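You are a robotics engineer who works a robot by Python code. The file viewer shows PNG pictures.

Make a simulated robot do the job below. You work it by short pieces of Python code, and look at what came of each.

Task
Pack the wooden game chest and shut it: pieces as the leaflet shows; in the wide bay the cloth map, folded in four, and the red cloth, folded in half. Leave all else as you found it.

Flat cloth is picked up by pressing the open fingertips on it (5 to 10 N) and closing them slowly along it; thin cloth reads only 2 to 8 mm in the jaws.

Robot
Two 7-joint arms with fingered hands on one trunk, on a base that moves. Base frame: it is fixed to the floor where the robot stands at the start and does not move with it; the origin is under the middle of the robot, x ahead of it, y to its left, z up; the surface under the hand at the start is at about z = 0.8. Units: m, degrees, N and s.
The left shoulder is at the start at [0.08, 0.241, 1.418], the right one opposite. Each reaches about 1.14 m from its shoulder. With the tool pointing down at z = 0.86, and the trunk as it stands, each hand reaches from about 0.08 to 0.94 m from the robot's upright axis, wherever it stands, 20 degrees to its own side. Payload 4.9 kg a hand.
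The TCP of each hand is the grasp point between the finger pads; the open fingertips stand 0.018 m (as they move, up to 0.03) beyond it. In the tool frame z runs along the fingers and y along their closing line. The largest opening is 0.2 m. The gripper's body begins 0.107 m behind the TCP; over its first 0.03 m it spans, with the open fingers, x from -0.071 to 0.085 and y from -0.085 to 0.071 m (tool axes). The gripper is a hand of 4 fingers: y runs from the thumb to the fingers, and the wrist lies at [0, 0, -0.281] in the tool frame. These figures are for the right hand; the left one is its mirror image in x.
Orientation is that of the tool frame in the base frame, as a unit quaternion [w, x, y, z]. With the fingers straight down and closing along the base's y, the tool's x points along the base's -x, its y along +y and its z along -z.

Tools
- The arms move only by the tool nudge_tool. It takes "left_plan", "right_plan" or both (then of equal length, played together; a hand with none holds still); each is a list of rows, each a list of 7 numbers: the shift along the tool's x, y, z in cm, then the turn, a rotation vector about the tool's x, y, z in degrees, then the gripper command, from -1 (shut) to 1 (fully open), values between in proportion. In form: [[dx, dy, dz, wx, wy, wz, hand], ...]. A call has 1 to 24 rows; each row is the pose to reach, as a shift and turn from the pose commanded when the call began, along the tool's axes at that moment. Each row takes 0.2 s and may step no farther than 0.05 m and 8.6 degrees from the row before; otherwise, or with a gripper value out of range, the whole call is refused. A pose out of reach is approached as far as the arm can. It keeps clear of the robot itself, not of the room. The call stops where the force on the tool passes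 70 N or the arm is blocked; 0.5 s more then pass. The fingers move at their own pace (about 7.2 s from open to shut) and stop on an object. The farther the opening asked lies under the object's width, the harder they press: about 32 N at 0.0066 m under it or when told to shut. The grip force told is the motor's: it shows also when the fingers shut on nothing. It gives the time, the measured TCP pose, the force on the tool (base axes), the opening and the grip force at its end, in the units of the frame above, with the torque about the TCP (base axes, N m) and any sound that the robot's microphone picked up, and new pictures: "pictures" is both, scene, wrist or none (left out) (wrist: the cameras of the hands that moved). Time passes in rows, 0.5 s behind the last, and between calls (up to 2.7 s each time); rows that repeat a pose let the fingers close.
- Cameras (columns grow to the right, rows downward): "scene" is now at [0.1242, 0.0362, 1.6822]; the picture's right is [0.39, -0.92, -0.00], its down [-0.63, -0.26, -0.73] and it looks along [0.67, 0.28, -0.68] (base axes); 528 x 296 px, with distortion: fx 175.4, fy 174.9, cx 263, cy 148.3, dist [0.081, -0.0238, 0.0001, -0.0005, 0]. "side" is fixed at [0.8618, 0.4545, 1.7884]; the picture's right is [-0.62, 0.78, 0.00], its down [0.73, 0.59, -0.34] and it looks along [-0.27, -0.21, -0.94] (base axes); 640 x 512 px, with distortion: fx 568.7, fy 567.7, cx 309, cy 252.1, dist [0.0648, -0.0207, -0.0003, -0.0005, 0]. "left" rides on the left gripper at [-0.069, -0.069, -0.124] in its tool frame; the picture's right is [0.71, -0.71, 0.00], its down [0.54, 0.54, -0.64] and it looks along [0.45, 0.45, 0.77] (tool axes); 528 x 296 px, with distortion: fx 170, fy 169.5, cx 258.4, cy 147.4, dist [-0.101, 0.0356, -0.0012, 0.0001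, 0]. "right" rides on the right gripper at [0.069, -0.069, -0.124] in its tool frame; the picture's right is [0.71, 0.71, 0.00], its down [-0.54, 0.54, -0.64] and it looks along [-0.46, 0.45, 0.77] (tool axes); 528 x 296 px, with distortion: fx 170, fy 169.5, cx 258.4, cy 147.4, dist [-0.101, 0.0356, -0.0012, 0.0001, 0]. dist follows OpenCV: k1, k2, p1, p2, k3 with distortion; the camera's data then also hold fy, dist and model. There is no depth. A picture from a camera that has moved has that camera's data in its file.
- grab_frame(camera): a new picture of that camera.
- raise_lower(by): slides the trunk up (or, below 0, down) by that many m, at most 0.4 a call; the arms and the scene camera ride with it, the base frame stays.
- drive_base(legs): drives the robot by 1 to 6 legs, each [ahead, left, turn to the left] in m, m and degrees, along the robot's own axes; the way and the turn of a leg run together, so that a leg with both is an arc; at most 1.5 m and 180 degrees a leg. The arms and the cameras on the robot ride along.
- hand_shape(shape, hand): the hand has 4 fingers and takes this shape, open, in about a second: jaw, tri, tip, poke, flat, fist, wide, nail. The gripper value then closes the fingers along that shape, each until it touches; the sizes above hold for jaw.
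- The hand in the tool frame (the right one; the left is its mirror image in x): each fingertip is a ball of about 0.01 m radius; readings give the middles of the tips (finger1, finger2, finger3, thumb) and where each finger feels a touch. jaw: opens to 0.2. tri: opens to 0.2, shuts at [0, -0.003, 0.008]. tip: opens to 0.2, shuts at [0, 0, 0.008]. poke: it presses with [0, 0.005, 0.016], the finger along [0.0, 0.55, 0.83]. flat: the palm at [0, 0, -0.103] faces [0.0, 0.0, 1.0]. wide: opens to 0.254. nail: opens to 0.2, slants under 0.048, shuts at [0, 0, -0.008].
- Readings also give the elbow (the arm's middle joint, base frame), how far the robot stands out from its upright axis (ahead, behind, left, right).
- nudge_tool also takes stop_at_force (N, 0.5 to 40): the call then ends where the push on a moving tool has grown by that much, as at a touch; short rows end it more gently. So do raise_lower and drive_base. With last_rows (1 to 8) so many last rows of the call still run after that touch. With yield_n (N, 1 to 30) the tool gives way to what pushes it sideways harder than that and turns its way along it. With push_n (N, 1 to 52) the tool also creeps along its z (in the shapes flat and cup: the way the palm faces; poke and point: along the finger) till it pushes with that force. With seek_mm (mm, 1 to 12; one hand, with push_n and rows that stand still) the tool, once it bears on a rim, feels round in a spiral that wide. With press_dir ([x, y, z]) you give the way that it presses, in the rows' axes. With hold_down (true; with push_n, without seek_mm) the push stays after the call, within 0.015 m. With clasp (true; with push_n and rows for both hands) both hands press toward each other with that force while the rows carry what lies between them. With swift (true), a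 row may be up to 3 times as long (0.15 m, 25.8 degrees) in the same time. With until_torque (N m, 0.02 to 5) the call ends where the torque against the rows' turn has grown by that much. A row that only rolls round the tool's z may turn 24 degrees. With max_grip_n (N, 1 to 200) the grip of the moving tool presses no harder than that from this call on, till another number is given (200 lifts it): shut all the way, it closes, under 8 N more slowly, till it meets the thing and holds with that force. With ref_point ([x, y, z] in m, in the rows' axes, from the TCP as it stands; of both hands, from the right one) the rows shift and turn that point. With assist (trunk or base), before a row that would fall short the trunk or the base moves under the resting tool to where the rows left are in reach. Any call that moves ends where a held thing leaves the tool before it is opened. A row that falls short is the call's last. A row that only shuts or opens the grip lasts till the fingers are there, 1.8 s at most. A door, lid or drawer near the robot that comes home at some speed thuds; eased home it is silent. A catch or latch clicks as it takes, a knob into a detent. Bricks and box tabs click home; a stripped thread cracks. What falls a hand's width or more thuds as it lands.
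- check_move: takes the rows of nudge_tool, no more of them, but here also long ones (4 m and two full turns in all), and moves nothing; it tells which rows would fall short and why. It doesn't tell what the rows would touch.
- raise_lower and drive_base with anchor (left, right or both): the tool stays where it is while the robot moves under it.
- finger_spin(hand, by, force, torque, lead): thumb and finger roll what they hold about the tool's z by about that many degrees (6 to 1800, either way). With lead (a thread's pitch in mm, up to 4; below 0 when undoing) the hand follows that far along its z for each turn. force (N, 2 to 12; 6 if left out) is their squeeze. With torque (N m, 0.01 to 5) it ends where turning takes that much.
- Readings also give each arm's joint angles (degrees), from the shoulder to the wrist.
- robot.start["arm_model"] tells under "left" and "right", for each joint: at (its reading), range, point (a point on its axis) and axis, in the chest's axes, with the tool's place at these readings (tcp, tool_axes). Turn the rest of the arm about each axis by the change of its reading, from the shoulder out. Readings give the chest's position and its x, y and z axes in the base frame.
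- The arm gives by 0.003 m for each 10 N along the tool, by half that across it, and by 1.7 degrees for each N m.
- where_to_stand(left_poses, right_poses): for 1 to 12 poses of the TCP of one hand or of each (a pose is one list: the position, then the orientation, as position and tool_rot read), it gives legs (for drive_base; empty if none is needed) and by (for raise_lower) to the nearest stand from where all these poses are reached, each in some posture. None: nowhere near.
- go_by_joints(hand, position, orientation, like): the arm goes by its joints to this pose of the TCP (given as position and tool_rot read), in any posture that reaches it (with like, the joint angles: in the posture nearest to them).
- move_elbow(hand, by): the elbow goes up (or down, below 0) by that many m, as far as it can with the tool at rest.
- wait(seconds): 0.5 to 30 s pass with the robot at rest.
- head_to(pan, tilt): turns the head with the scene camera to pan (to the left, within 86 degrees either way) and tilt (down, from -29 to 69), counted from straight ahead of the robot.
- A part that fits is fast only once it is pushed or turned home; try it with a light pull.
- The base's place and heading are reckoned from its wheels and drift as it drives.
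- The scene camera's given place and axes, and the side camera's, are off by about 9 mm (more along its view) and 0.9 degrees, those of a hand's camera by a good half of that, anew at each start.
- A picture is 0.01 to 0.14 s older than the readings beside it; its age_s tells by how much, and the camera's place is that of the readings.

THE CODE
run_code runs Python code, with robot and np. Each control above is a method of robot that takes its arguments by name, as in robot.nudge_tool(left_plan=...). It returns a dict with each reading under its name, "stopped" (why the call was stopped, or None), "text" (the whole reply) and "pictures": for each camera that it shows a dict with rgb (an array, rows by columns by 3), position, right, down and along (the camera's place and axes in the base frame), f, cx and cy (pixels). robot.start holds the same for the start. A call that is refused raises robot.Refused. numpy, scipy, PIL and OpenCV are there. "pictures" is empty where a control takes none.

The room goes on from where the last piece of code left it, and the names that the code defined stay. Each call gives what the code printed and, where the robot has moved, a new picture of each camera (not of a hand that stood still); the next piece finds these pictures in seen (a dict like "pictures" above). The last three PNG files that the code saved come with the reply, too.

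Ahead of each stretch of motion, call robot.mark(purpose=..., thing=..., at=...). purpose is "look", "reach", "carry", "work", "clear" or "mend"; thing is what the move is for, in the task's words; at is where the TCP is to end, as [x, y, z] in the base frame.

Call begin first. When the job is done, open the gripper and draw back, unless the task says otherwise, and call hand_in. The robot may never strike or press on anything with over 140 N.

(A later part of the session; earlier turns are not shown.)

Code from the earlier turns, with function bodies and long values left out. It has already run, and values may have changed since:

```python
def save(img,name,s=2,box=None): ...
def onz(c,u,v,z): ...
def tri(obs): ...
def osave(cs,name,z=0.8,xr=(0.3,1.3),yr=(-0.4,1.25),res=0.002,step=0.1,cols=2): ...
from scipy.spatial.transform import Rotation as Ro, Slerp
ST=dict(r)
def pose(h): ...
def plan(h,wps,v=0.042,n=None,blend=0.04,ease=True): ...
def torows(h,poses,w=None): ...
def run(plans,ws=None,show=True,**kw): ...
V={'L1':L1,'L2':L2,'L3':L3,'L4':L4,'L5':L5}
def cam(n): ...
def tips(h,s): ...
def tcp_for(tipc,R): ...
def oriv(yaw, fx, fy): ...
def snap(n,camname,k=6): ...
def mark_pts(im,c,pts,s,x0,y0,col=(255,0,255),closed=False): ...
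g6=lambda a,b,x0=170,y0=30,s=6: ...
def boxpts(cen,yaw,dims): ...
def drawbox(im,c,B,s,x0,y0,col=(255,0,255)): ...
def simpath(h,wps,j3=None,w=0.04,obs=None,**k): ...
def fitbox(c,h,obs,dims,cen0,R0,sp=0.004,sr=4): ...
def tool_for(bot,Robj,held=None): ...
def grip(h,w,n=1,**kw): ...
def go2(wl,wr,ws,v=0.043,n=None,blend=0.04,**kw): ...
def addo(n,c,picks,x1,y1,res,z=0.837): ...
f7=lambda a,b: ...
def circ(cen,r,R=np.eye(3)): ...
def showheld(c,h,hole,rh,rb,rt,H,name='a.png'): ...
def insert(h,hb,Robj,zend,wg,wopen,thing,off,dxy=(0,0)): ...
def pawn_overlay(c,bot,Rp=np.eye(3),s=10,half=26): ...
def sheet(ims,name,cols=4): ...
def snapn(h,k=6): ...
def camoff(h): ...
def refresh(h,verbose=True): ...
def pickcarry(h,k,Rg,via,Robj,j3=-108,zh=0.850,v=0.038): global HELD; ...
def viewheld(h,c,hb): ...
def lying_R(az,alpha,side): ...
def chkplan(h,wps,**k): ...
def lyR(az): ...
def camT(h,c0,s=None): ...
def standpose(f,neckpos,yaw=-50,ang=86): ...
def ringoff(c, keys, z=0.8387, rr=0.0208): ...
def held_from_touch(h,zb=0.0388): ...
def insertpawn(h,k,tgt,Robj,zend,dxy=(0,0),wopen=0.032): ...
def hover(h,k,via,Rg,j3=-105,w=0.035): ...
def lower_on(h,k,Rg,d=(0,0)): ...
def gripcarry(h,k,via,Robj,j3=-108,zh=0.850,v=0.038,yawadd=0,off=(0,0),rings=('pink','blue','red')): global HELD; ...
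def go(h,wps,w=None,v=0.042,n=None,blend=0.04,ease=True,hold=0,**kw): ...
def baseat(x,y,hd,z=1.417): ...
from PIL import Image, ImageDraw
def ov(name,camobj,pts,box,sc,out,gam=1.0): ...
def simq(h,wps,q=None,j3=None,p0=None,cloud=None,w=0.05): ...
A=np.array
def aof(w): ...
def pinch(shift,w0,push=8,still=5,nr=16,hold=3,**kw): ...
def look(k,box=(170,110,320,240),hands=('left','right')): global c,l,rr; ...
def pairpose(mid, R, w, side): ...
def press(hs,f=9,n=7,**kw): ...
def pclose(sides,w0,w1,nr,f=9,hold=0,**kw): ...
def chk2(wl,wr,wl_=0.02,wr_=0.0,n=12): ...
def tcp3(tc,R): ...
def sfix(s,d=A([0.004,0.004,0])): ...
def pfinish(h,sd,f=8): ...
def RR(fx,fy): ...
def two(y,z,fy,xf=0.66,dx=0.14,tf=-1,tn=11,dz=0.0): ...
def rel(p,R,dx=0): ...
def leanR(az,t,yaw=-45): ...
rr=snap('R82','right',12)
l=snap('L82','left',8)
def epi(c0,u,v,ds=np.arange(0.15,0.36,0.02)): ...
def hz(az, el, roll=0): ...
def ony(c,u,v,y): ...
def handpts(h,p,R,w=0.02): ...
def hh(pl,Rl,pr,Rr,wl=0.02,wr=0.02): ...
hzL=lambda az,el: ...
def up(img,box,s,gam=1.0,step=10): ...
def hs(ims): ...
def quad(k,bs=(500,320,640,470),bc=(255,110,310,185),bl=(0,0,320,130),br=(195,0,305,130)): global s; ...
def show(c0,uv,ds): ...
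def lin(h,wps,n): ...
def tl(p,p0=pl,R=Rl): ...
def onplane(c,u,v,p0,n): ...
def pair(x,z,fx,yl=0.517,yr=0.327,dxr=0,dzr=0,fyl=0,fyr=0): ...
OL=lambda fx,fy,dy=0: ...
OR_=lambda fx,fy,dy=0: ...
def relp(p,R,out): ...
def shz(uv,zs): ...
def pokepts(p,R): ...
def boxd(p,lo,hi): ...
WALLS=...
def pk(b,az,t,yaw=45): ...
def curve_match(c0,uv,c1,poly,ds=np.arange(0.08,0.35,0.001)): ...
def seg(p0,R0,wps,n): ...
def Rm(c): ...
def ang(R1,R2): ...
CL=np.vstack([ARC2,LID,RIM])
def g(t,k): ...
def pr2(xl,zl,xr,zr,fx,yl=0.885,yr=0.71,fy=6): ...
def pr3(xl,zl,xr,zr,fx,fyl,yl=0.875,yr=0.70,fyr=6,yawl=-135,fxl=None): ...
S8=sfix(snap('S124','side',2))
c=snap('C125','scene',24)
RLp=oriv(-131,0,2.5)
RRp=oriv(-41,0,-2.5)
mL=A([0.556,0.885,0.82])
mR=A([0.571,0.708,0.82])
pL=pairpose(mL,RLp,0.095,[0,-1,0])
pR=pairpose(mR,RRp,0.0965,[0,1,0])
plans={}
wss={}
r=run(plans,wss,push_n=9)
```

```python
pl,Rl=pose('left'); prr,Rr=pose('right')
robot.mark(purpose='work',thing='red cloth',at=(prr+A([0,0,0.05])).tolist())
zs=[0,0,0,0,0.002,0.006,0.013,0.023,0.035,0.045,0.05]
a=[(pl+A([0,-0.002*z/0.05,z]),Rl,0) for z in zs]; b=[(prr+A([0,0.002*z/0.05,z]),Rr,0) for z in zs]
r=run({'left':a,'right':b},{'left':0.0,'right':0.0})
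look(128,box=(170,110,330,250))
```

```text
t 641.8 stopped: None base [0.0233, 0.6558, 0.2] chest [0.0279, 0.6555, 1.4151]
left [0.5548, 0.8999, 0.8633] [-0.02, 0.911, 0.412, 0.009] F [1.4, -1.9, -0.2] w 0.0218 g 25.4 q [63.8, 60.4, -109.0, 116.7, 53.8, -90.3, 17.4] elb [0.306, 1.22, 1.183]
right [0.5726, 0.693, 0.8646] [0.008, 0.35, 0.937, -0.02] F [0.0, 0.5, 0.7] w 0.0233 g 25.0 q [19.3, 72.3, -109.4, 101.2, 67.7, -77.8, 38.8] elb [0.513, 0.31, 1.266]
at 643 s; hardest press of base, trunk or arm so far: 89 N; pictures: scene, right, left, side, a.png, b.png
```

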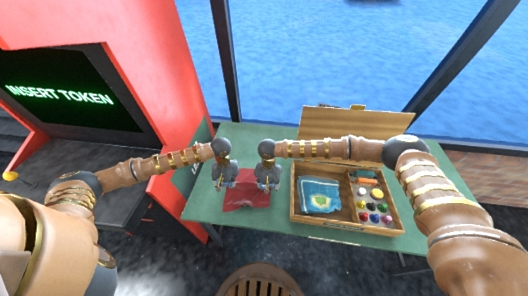

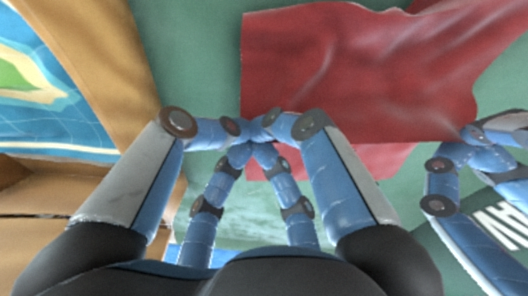

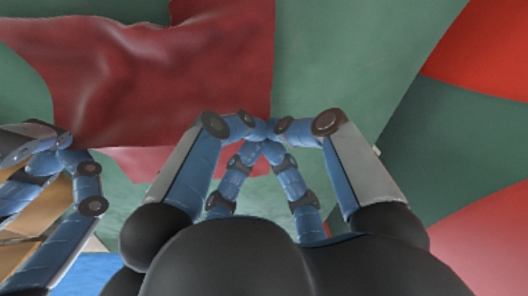

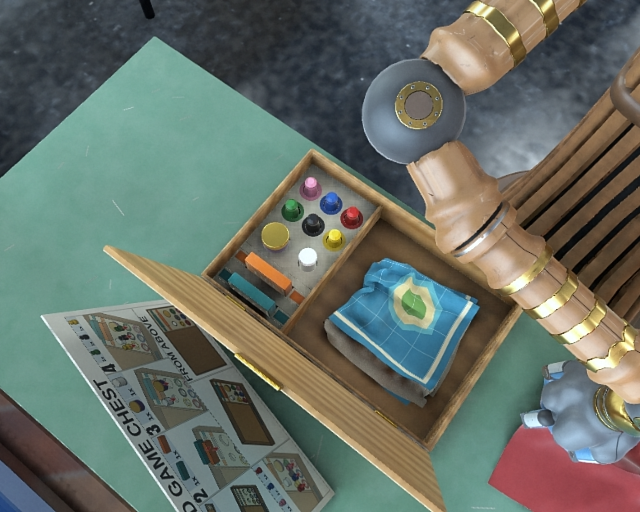

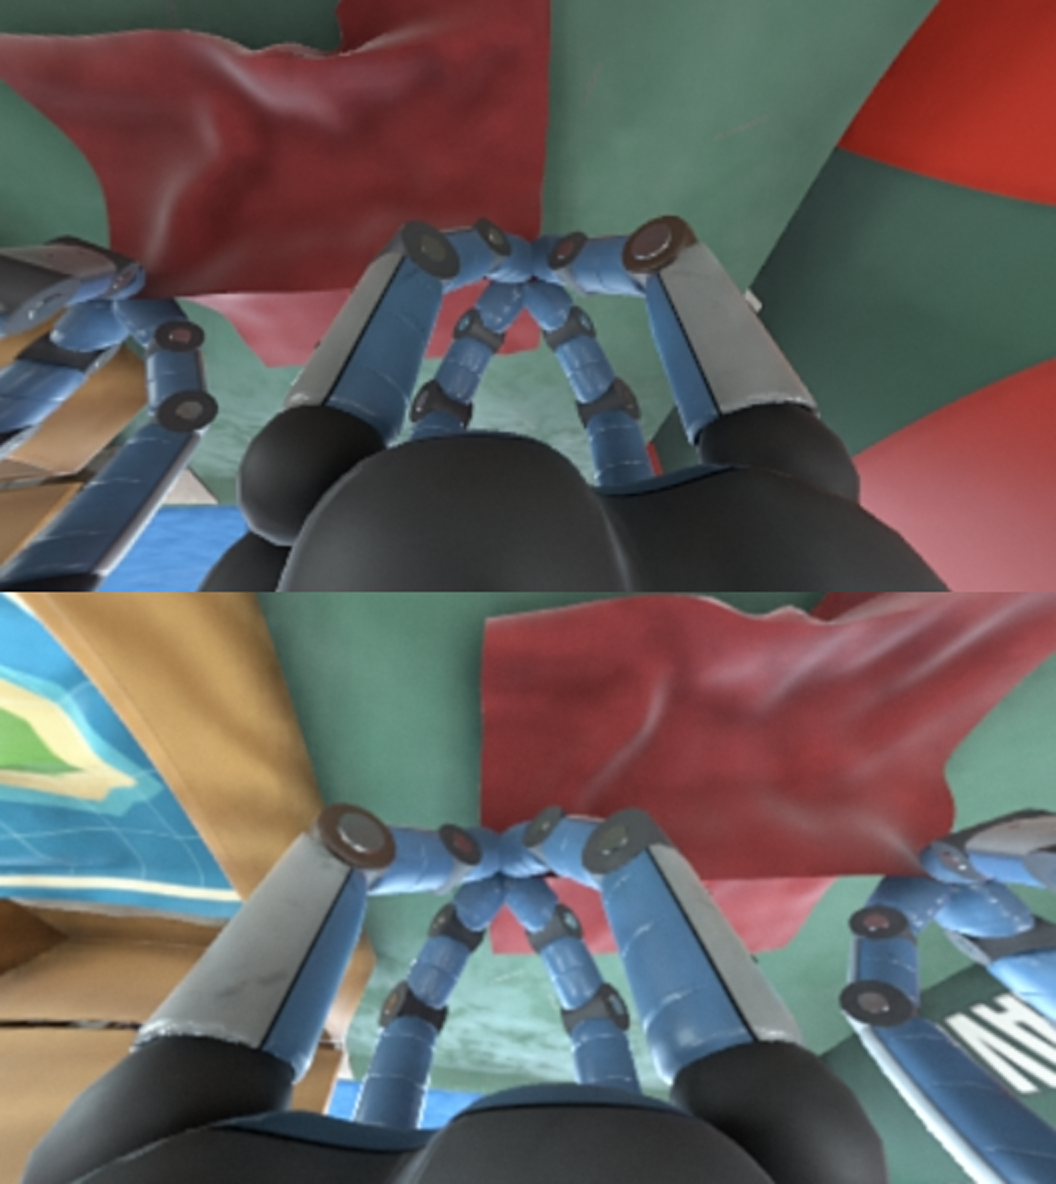

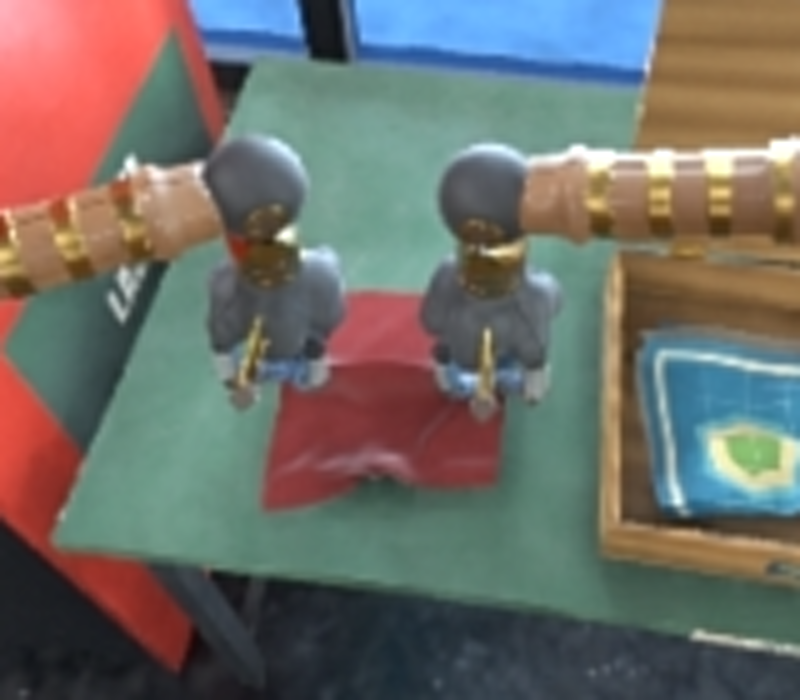

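```python
pl,Rl=pose('left'); prr,Rr=pose('right')
def pr4(x,z,fx,yl=0.531,yr=0.325,fyl=0,fyr=0,dz=0,dx=0):
    return (A([x,yl,z]),oriv(-135,fx,fyl)),(A([x+dx,yr,z+dz]),oriv(-45,fx,fyr))
W3=[((pl+A([0.003,0,0.135]),oriv(-132,0,1)),(prr+A([-0.003,0,0.135]),oriv(-42,0,-1))),
    pr4(0.575,1.068,3,yl=0.83,yr=0.624),
    pr4(0.60,1.068,6,yl=0.70,yr=0.494),
    pr4(0.645,1.06,10)]
wl=[w[0] for w in W3]; wr=[w[1] for w in W3]
simq('left',wl,cloud=CL); simq('right',wr,cloud=CL)
a=plan('left',wl,n=24); b=plan('right',wr,n=24)
print([round(float(np.linalg.norm(x[0]-y[0])),3) for x,y in zip(a,b)])
print(robot.check_move(left_plan=torows('left',a,0.0),right_plan=torows('right',b,0.0))['text'])
```

```text
[0.558 0.9   0.998] q [ 62.  67. -95. 123.  68. -99.  19.] elb [0.33 1.24 1.24] wr [0.56 0.9  1.28] e 0.0 {}
[0.575 0.83  1.068] q [  52.   71.  -87.  125.   73. -102.   25.] elb [0.39 1.2  1.27] wr [0.57 0.84 1.35] e 0.0 {}
[0.6   0.7   1.068] q [  34.   71.  -86.  118.   69. -101.   35.] elb [0.47 1.1  1.27] wr [0.58 0.71 1.35] e 0.0 {}
[0.645 0.531 1.06 ] q [ 12.  73. -84.  99.  64. -98.  39.] elb [0.53 0.94 1.29] wr [0.6  0.54 1.34] e 0.0 {}
[0.57  0.693 1.   ] q [  21.   80. -100.  110.   77.  -85.   42.] elb [0.52 0.29 1.33] wr [0.56 0.7  1.28] e 0.0 {}
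[0.575 0.624 1.068] q [ 31.  85. -96. 119.  80. -88.  44.] elb [0.5  0.22 1.38] wr [0.55 0.63 1.35] e 0.0 {}
[0.6   0.494 1.068] q [ 48.  87. -97. 124.  77. -85.  32.] elb [0.43 0.11 1.39] wr [0.56 0.5  1.35] e 0.0 {}
[0.645 0.325 1.06 ] q [ 66.  88. -99. 120.  75. -77.  11.] elb [0.32 0.02 1.39] wr [0.59 0.33 1.34] e 0.0 {}
[0.208, 0.208, 0.207, 0.207, 0.207, 0.207, 0.207, 0.207, 0.207, 0.208, 0.208, 0.207, 0.207, 0.207, 0.207, 0.207, 0.207, 0.206, 0.206, 0.206, 0.206, 0.206, 0.206, 0.206]
every row is in reach
left fingertips at the last pose, as now bent (base frame): [[0.638, 0.528, 1.056], [0.657, 0.525, 1.058], [0.653, 0.538, 1.058], [0.637, 0.542, 1.054]]
right fingertips at the last pose, as now bent (base frame): [[0.635, 0.329, 1.055], [0.653, 0.331, 1.058], [0.652, 0.317, 1.058], [0.636, 0.315, 1.055]]
at 643 s; hardest press of base, trunk or arm so far: 89 N; pictures: scene, side
```

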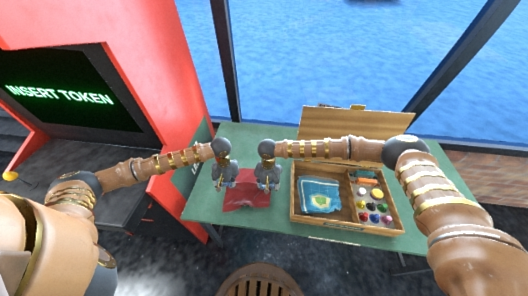

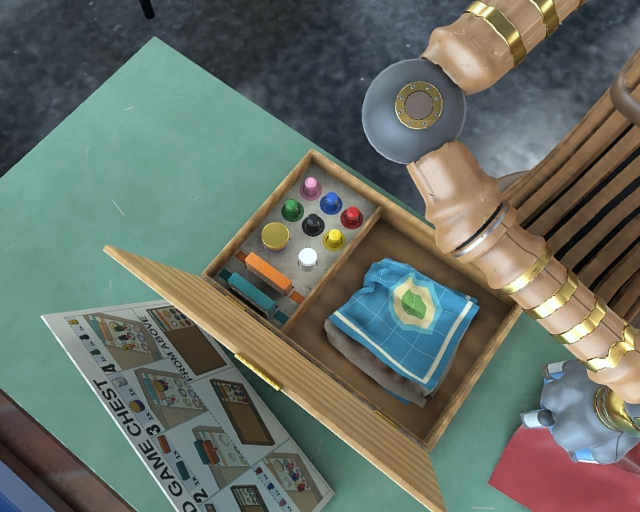

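```python
S8=sfix(snap('S128','side',2)); L8,R8,C8=l,rr,c
osave([C8,S8,L8,R8],'m1.png',z=0.803,xr=(0.40,0.76),yr=(0.62,0.98),res=0.0006,step=0.05)
print('D',onz(R8,242.5,13.5,0.803),'C',onz(R8,246.5,180,0.803),onz(S8,489,477,0.803),'B',onz(L8,269,174,0.803),'A',onz(C8,170+263/5,110+511/5,0.803),'D',onz(C8,170+499/5,110+486/5,0.803))
```

```text
D [0.48292427 0.67613518 0.803     ] C [0.70705139 0.68553051 0.803     ] [0.69679591 0.68238451 0.803     ] B [0.67510642 0.92778005 0.803     ] A [0.42284927 0.89782012 0.803     ] D [0.47870404 0.6721427  0.803     ]
at 643 s; hardest press of base, trunk or arm so far: 89 N; pictures: m1.png
```

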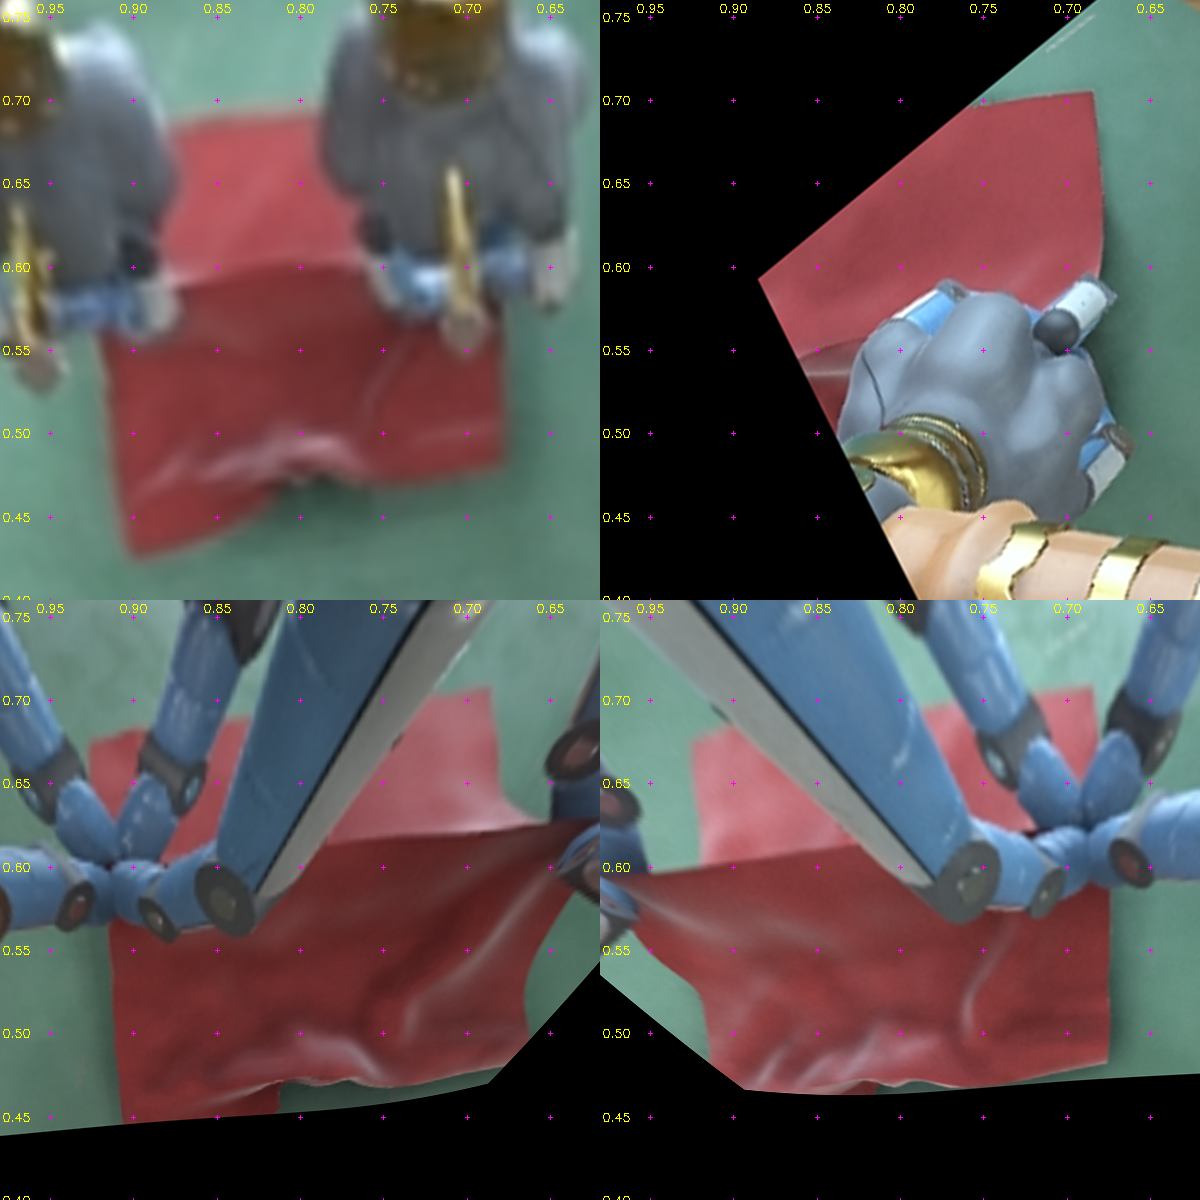

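```python
robot.mark(purpose='carry',thing='red cloth',at=wr[-1][0].tolist())
a=plan('left',wl,n=30); b=plan('right',wr,n=30)
r=run({'left':a,'right':b},{'left':0.0,'right':0.0})
look(129,box=(260,90,420,230))
S8=sfix(snap('S129','side',2)); L8,R8,C8=l,rr,c
save(V['S129']['rgb'],'c.png',3,(240,180,600,480))
```

```text
t 650.8 stopped: None base [0.0233, 0.6558, 0.2] chest [0.0283, 0.6512, 1.4164]
left [0.6446, 0.5318, 1.0595] [0.033, 0.92, 0.382, 0.08] F [-0.6, -1.3, 0.8] w 0.021 g 24.8 q [11.9, 74.1, -85.5, 101.0, 64.8, -96.6, 41.3] elb [0.532, 0.943, 1.297]
right [0.6449, 0.3262, 1.0598] [0.084, 0.383, 0.919, 0.032] F [-0.1, -1.4, 0.8] w 0.0232 g 25.0 q [66.3, 87.8, -99.2, 120.4, 74.4, -77.6, 11.4] elb [0.318, 0.02, 1.393]
at 651 s; hardest press of base, trunk or arm so far: 89 N; pictures: scene, right, left, side, a.png, b.png, c.png
```

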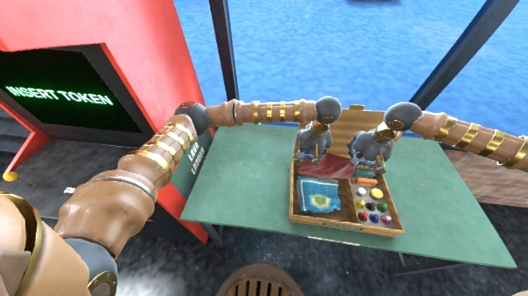

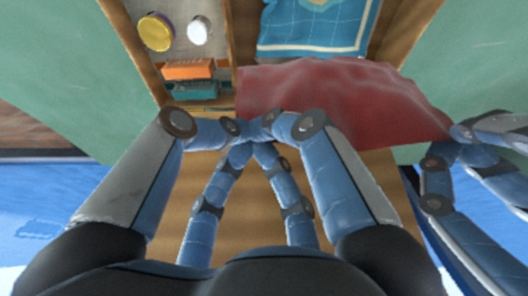

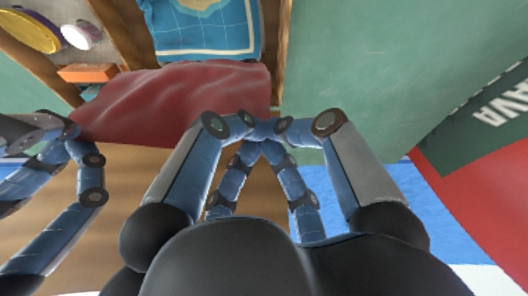

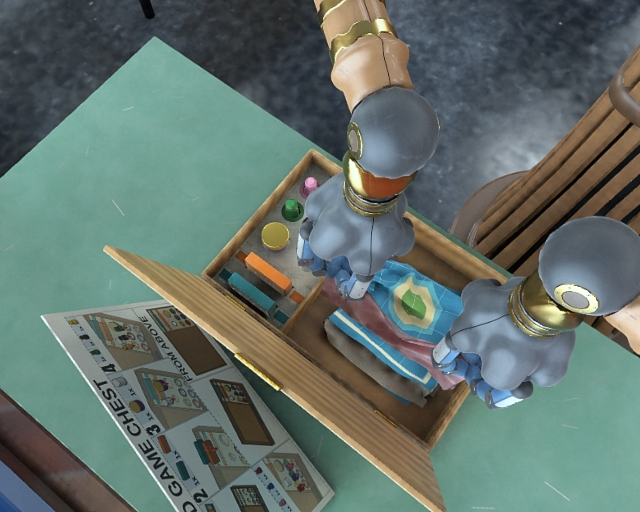

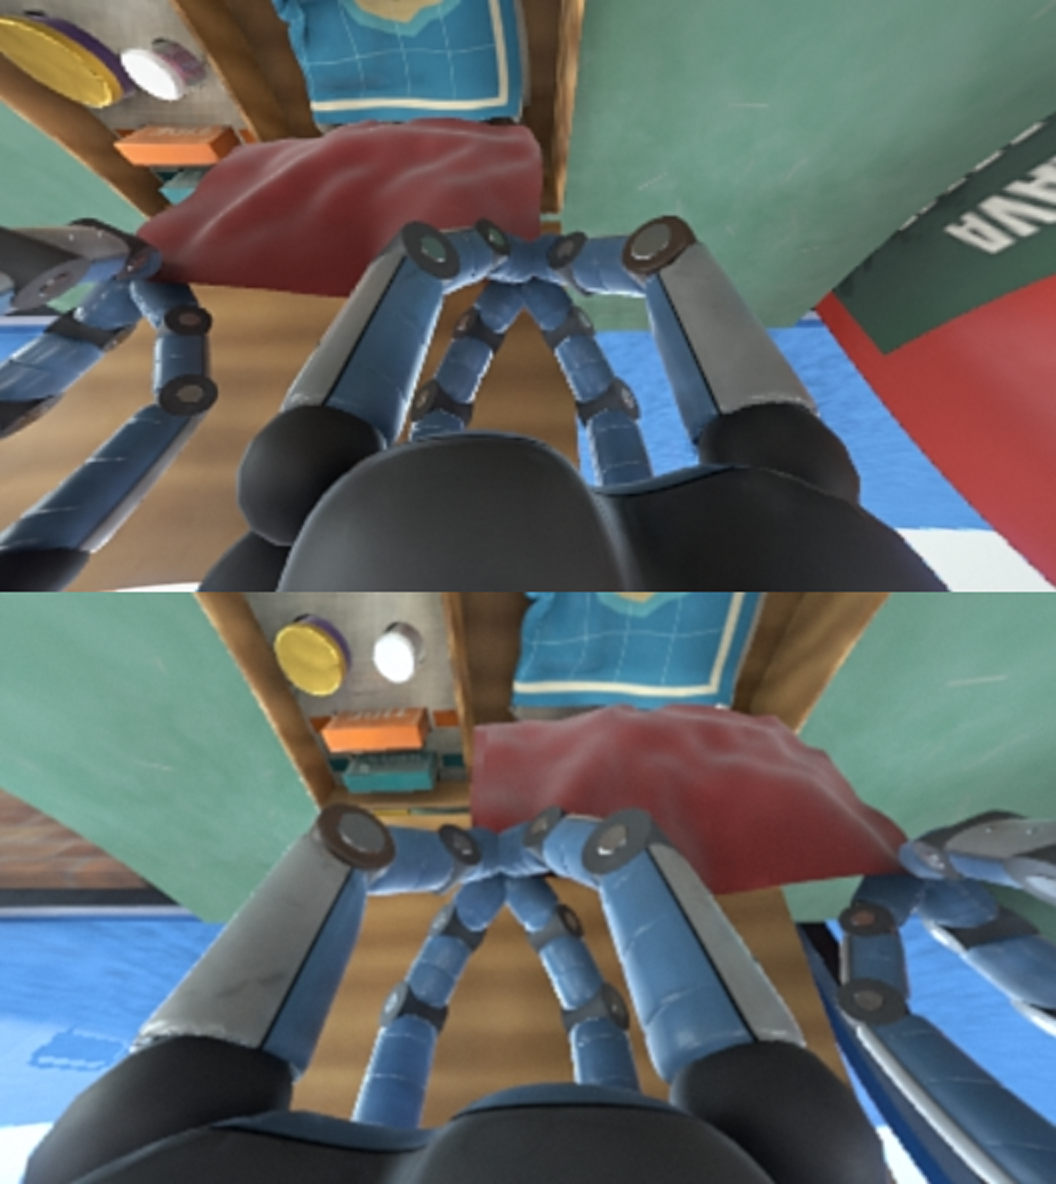

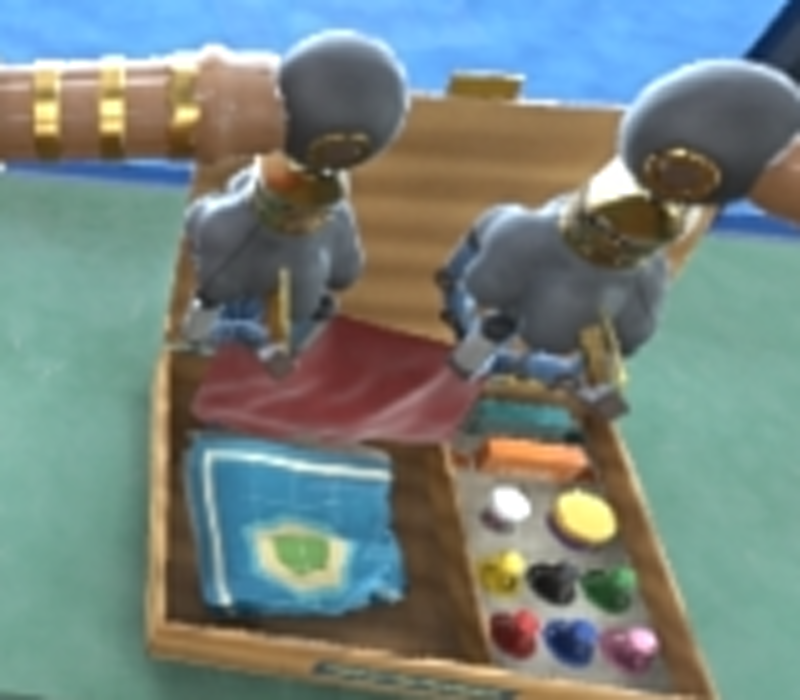

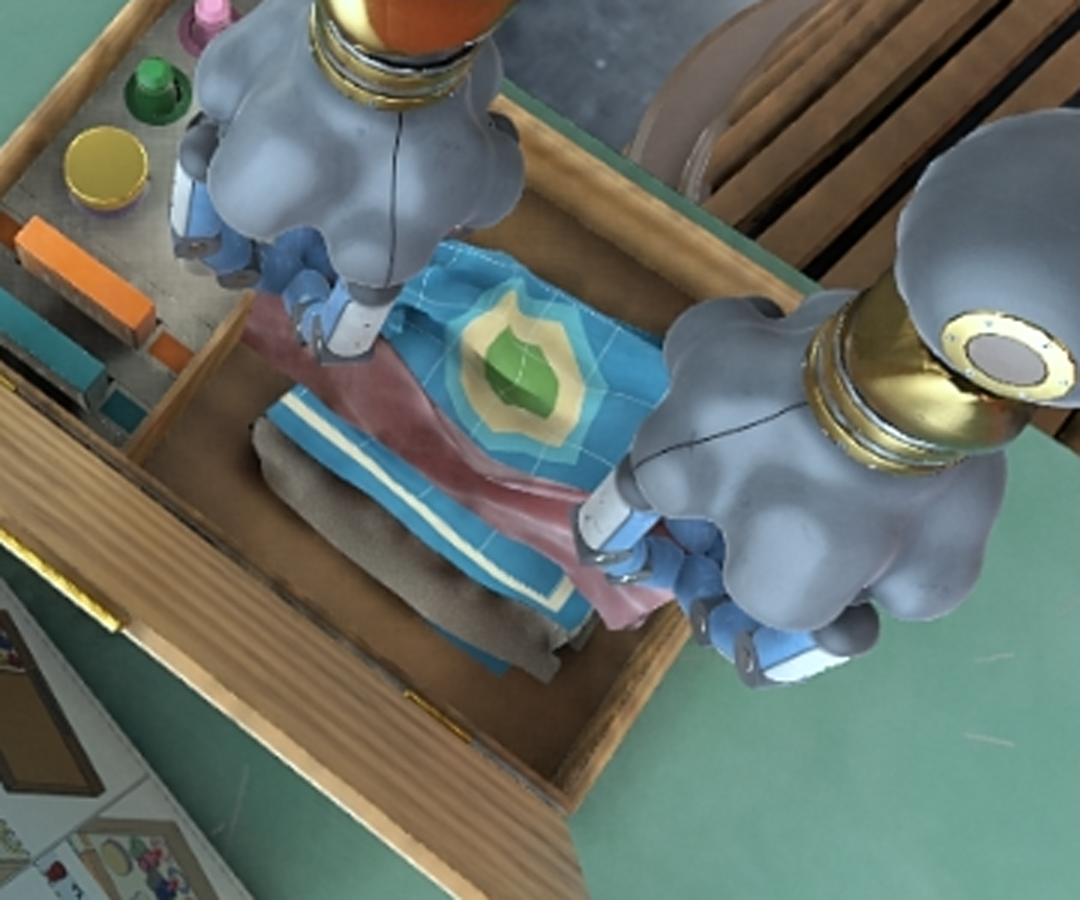

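```python
look(130,box=(260,90,420,230))
S8=sfix(snap('S130','side',3)); L8,R8,C8=l,rr,c
Image.fromarray(np.vstack([up(V['R130']['rgb'],(220,40,470,160),6,0.6),up(V['L130']['rgb'],(50,40,300,160),6,0.6)])).save('m1.png')
Image.fromarray(up(V['S130']['rgb'],(310,260,480,410),7,0.7)).save('m2.png')
print('right corners',tri([(R8,237,67),(S8,321,293)]),tri([(R8,237,67),(L8,121,72)]))
print('left corners',tri([(L8,265,63),(R8,388,62)]),tri([(L8,265,63),(S8,443,389)]))
```

```text
right corners (array([0.64935441, 0.30078157, 0.90501674]), [array([ 1.5, -0.2]), array([-1.1, -0.9])]) (array([0.65155781, 0.29778399, 0.89965845]), [array([-0. , -0.3]), array([0.1, 0.3])])
left corners (array([0.64384225, 0.54054589, 0.88960468]), [array([0. , 0.2]), array([ 0.1, -0.3])]) (array([0.64702966, 0.54164285, 0.88128246]), [array([0.4, 0.1]), array([-0.4, -0.3])])
at 651 s; hardest press of base, trunk or arm so far: 89 N; pictures: m1.png, t.png, m2.png
```

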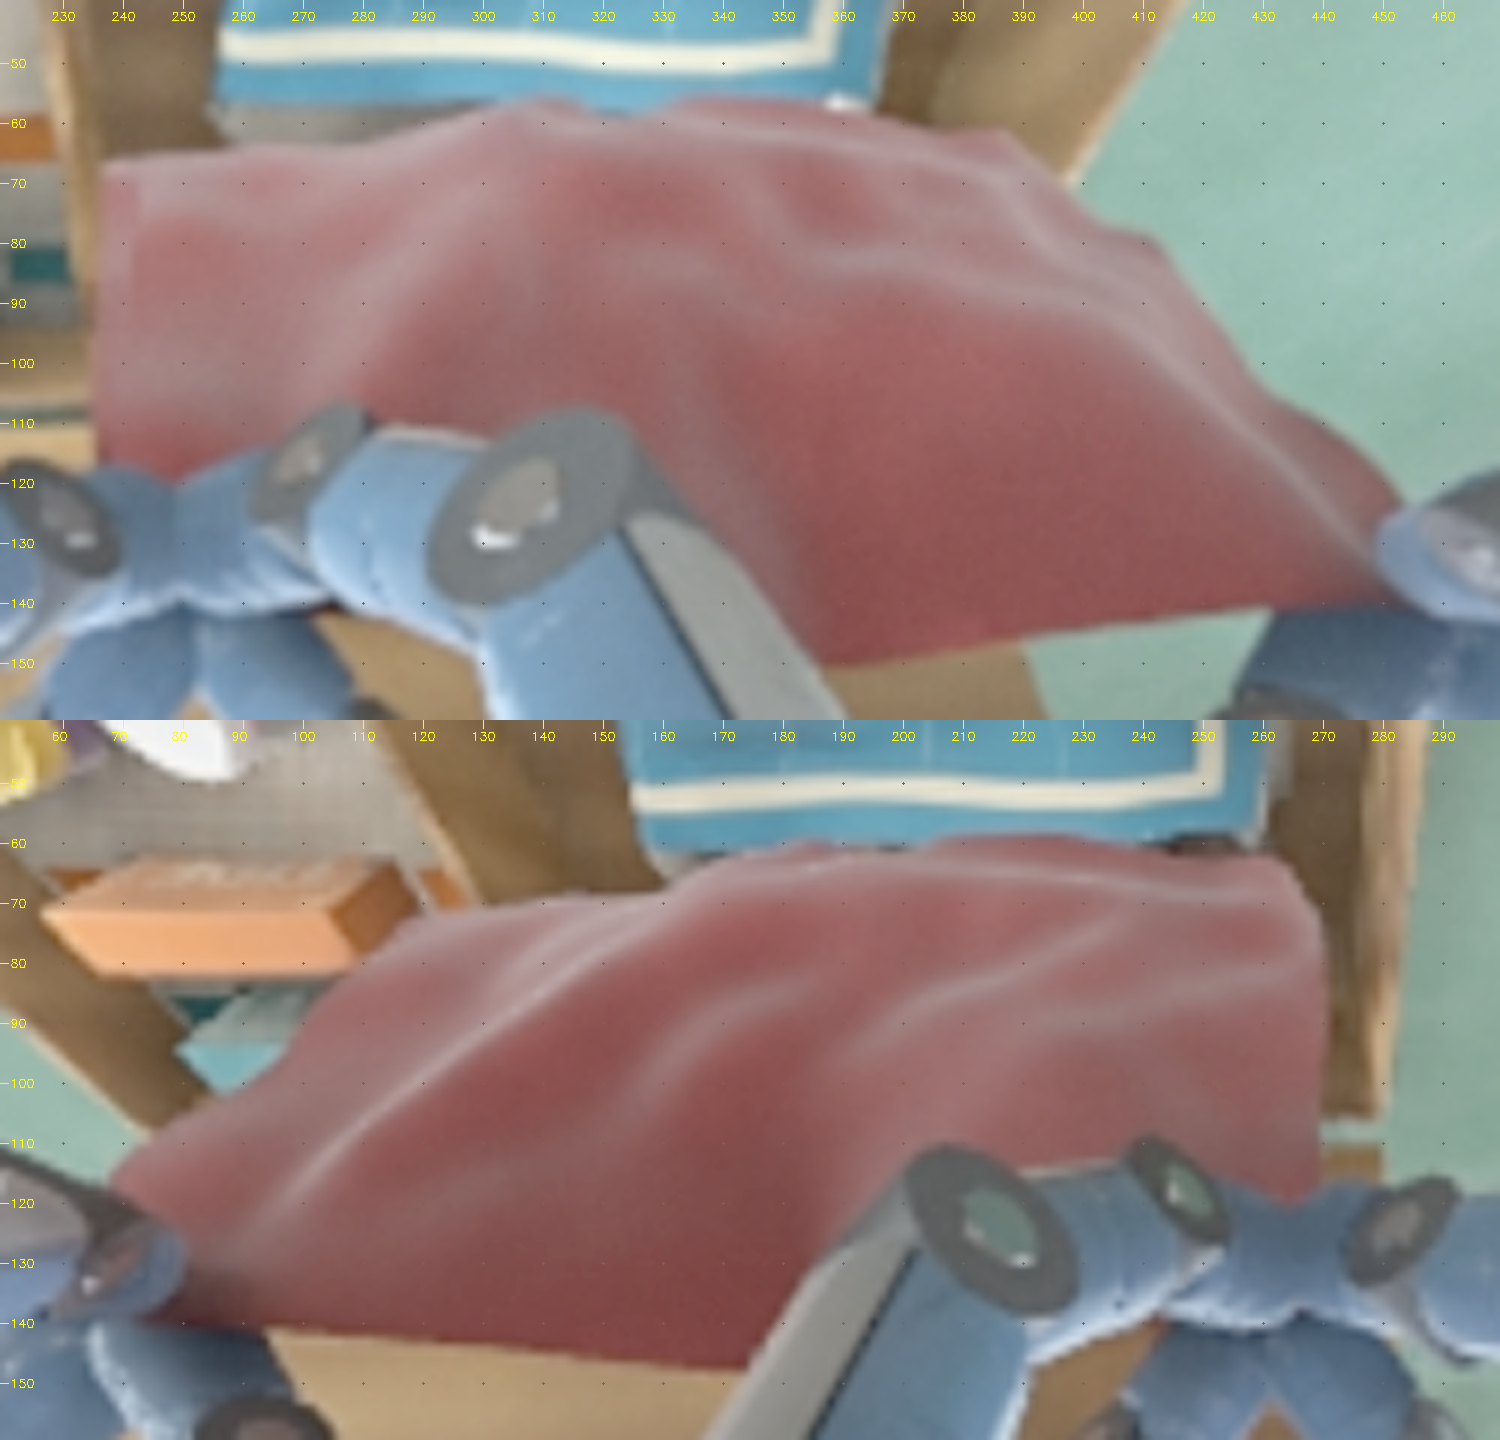

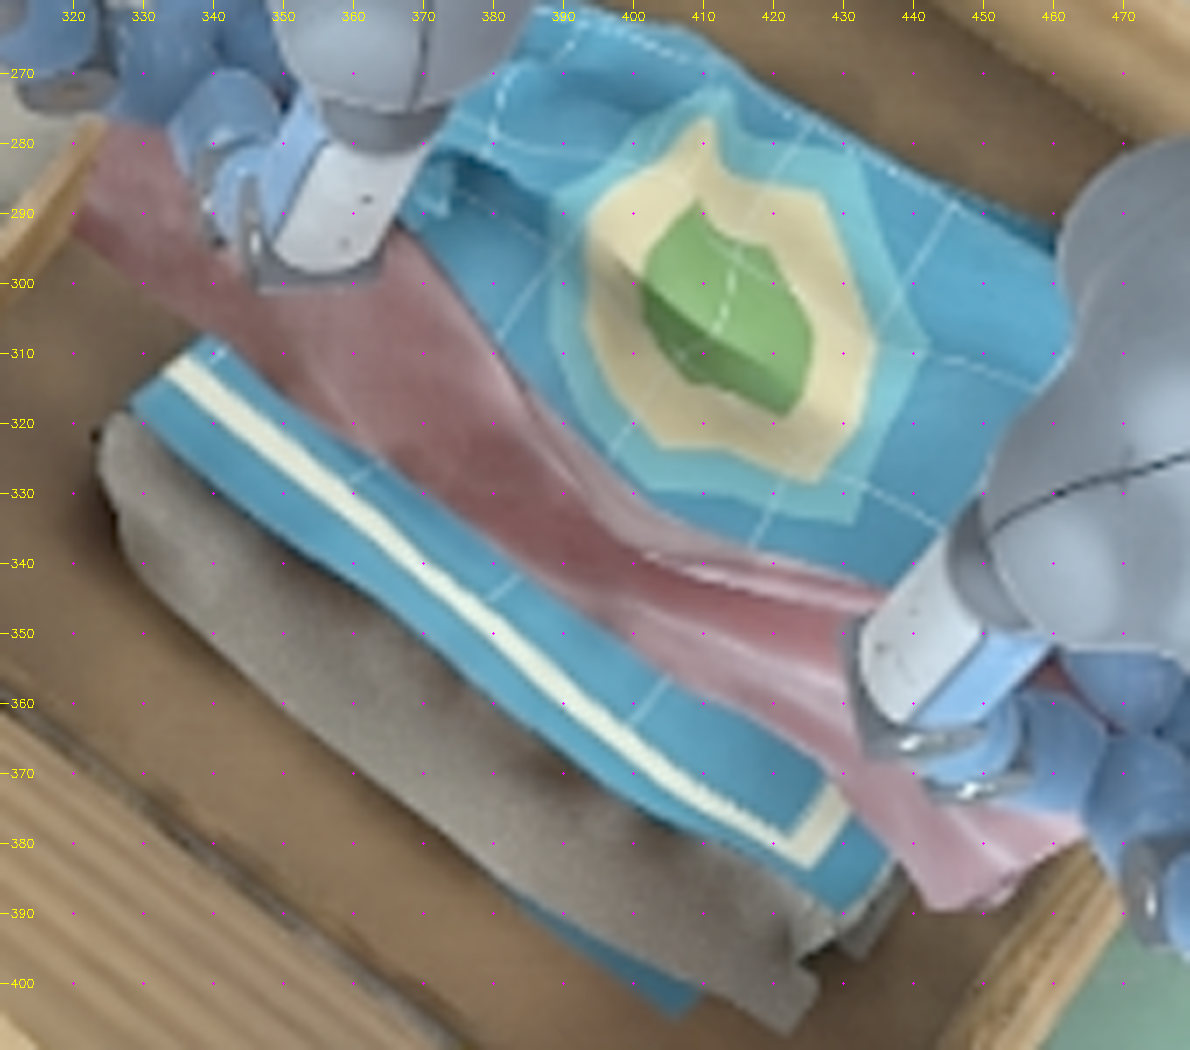

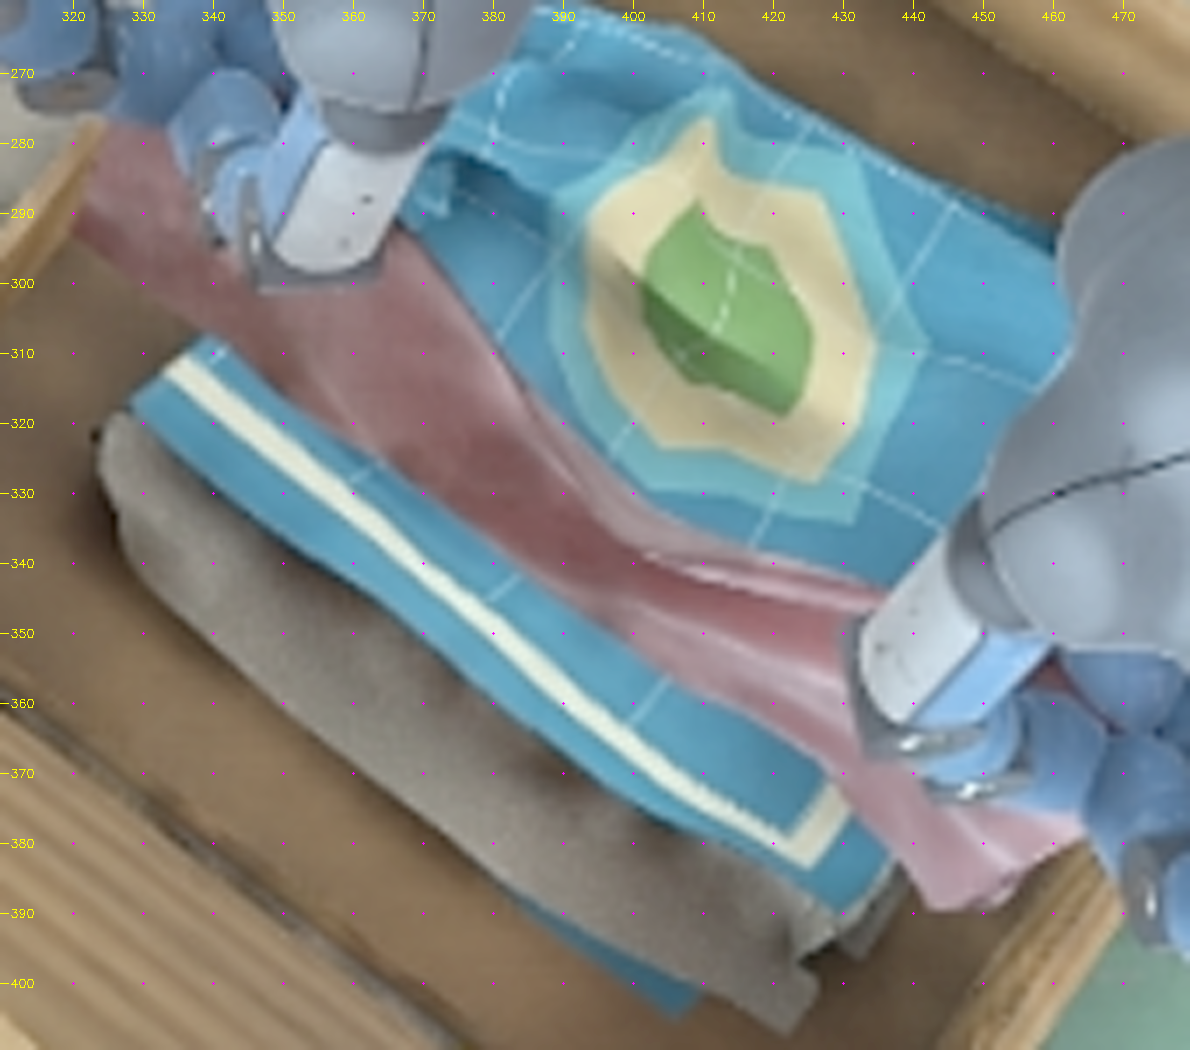

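```python
def wallcl(h,p,R,w):
    return min(boxd(a,*WALLS[k])-ra for a,ra in handpts(h,p,R,w) for k in WALLS)
def minz(h,x,y,R,w,m=0.006):
    for z in np.arange(0.93,0.825,-0.002):
        if wallcl(h,A([x,y,z]),R,w)<m: return round(z+0.002,3)
    return 0.826
for h,y,yaw,sg in (('right',0.331,-45,-1),('left',0.535,-135,1)):
    for fx in (10,20,30):
        print(h,'fx',fx,[(fy,minz(h,0.535,y,oriv(yaw,fx,sg*fy),0.012),minz(h,0.535,y,oriv(yaw,fx,sg*fy),0.04)) for fy in (-8,0,8,16,24,32,40)])
for fr,fl in ((-8,8),(-16,0),(-20,0),(-24,-6),(0,16),(8,24)):
    print(fr,fl,round(hh(A([0.55,0.535,0.89]),oriv(-135,20,fl),A([0.54,0.331,0.865]),oriv(-45,20,fr),0.02,0.04),3))
```

```text
right fx 10 [(-8, np.float64(0.882), np.float64(0.89)), (0, np.float64(0.876), np.float64(0.886)), (8, np.float64(0.868), np.float64(0.88)), (16, np.float64(0.848), np.float64(0.872)), (24, 0.826, np.float64(0.866)), (32, 0.826, np.float64(0.854)), (40, np.float64(0.832), np.float64(0.832))]
right fx 20 [(-8, np.float64(0.888), np.float64(0.898)), (0, np.float64(0.882), np.float64(0.892)), (8, np.float64(0.874), np.float64(0.886)), (16, np.float64(0.858), np.float64(0.88)), (24, 0.826, np.float64(0.874)), (32, np.float64(0.83), np.float64(0.862)), (40, np.float64(0.844), np.float64(0.844))]
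right fx 30 [(-8, np.float64(0.892), np.float64(0.904)), (0, np.float64(0.888), np.float64(0.9)), (8, np.float64(0.88), np.float64(0.894)), (16, np.float64(0.866), np.float64(0.888)), (24, np.float64(0.846), np.float64(0.882)), (32, np.float64(0.852), np.float64(0.87)), (40, np.float64(0.858), np.float64(0.858))]
left fx 10 [(-8, np.float64(0.896), np.float64(0.906)), (0, np.float64(0.892), np.float64(0.904)), (8, np.float64(0.886), np.float64(0.9)), (16, np.float64(0.882), np.float64(0.898)), (24, np.float64(0.878), np.float64(0.894)), (32, np.float64(0.872), np.float64(0.892)), (40, np.float64(0.864), np.float64(0.888))]
left fx 20 [(-8, np.float64(0.9), np.float64(0.908)), (0, np.float64(0.896), np.float64(0.906)), (8, np.float64(0.892), np.float64(0.904)), (16, np.float64(0.888), np.float64(0.902)), (24, np.float64(0.884), np.float64(0.898)), (32, np.float64(0.878), np.float64(0.896)), (40, np.float64(0.87), np.float64(0.892))]
left fx 30 [(-8, np.float64(0.906), np.float64(0.912)), (0, np.float64(0.902), np.float64(0.91)), (8, np.float64(0.898), np.float64(0.908)), (16, np.float64(0.894), np.float64(0.904)), (24, np.float64(0.89), np.float64(0.902)), (32, np.float64(0.886), np.float64(0.9)), (40, np.float64(0.878), np.float64(0.896))]
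-8 8 0.015
-16 0 0.014
-20 0 0.003
-24 -6 0.006
0 16 0.015
8 24 0.016
at 651 s; hardest press of base, trunk or arm so far: 89 N; pictures: none, as the robot has not moved
```

```python
k=dict(yl=0.535,yr=0.326)
W4=[pr4(0.690,1.018,14,dz=-0.012,**k),pr4(0.692,1.008,15,dz=-0.012,**k),pr4(0.660,0.980,16,dz=-0.012,**k),pr4(0.615,0.940,16,dz=-0.012,**k),pr4(0.565,0.902,14,dz=-0.012,fyr=-6,**k)]
for w in W4: print(round(wallcl('left',*w[0],0.012),3),round(wallcl('right',*w[1],0.012),3),round(hh(*w[0],*w[1],0.012,0.012),3))
wl=[w[0] for w in W4]; wr=[w[1] for w in W4]
simq('left',wl,cloud=CL,w=0.02); simq('right',wr,cloud=CL,w=0.02)
```

```text
0.121 0.116 0.065
0.111 0.106 0.065
0.083 0.08 0.065
0.045 0.044 0.065
0.013 0.016 0.048
[0.69  0.535 1.018] q [ 13.  73. -88.  95.  59. -91.  36.] elb [0.53 0.94 1.29] wr [0.63 0.54 1.29] e 0.0 {'body': 0.075, 'fing': 0.048}
[0.692 0.535 1.008] q [ 13.  72. -89.  95.  58. -90.  37.] elb [0.53 0.94 1.28] wr [0.62 0.54 1.28] e 0.0 {'body': 0.072, 'fing': 0.044}
[0.66  0.535 0.98 ] q [ 14.  70. -92.  99.  54. -89.  41.] elb [0.52 0.95 1.26] wr [0.59 0.54 1.25] e 0.0 {'fing': 0.069}
[0.615 0.535 0.94 ] q [ 14.  67. -96. 103.  50. -89.  46.] elb [0.51 0.95 1.24] wr [0.54 0.54 1.21] e 0.0 {'fing': 0.041}
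[0.565 0.535 0.902] q [  15.   63. -100.  106.   48.  -89.   49.] elb [0.49 0.96 1.21] wr [0.5  0.54 1.18] e 0.0 {'fing': 0.015}
[0.69  0.326 1.006] q [  63.   83. -103.  114.   66.  -73.   11.] elb [0.34 0.03 1.36] wr [0.62 0.33 1.28] e 0.0 {'body': 0.075, 'fing': 0.049}
[0.692 0.326 0.996] q [  63.   83. -104.  114.   64.  -72.   11.] elb [0.33 0.03 1.35] wr [0.61 0.33 1.27] e 0.0 {'body': 0.073, 'fing': 0.044}
[0.66  0.326 0.968] q [  66.   81. -108.  118.   58.  -70.   14.] elb [0.31 0.02 1.33] wr [0.58 0.33 1.24] e 0.0 {'fing': 0.069}
[0.615 0.326 0.928] q [  70.   78. -114.  122.   52.  -69.   17.] elb [0.28 0.01 1.3 ] wr [0.53 0.33 1.2 ] e 0.0 {}
[0.565 0.326 0.89 ] q [  69.   76. -120.  126.   44.  -76.   24.] elb [0.28 0.02 1.28] wr [0.49 0.36 1.16] e 0.0 {}
at 651 s; hardest press of base, trunk or arm so far: 89 N; pictures: none, as the robot has not moved
```

```python
robot.mark(purpose='carry',thing='red cloth',at=wr[3][0].tolist())
def pth(h,ws,ns):
    P=[pose(h)]+list(ws); out=[]
    for i,n in enumerate(ns):
        rv=Ro.from_matrix(P[i][1].T@P[i+1][1]).as_rotvec()
        for k_ in range(1,n+1):
            f=k_/n
            if i==0: f=0.5-0.5*np.cos(np.pi*f*0.9)/1; f=f/(0.5-0.5*np.cos(np.pi*0.9))
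            out.append((P[i][0]+(P[i+1][0]-P[i][0])*f,P[i][1]@Ro.from_rotvec(rv*f).as_matrix(),0))
    return out
a=pth('left',wl[:4],[7,3,4,5]); b=pth('right',wr[:4],[7,3,4,5])
r=run({'left':a,'right':b},{'left':0.0,'right':0.0})
look(131,box=(260,110,400,240))
S8=sfix(snap('S131','side',2)); L8,R8,C8=l,rr,c
save(V['S131']['rgb'],'c.png',4,(290,230,550,460))
```

```text
t 655.9 stopped: None base [0.0233, 0.6558, 0.2] chest [0.0277, 0.651, 1.4154]
left [0.6149, 0.5358, 0.9397] [0.05, 0.915, 0.379, 0.13] F [0.2, -0.1, 1.6] w 0.021 g 25.1 q [13.5, 67.1, -97.2, 103.9, 49.9, -89.8, 47.3] elb [0.51, 0.95, 1.237]
right [0.6144, 0.3254, 0.928] [0.126, 0.377, 0.916, 0.057] F [0.5, -0.1, 1.3] w 0.0231 g 25.1 q [71.0, 77.9, -113.3, 122.1, 52.9, -68.6, 14.9] elb [0.278, 0.015, 1.306]
at 656 s; hardest press of base, trunk or arm so far: 89 N; pictures: scene, right, left, side, a.png, b.png, c.png
```

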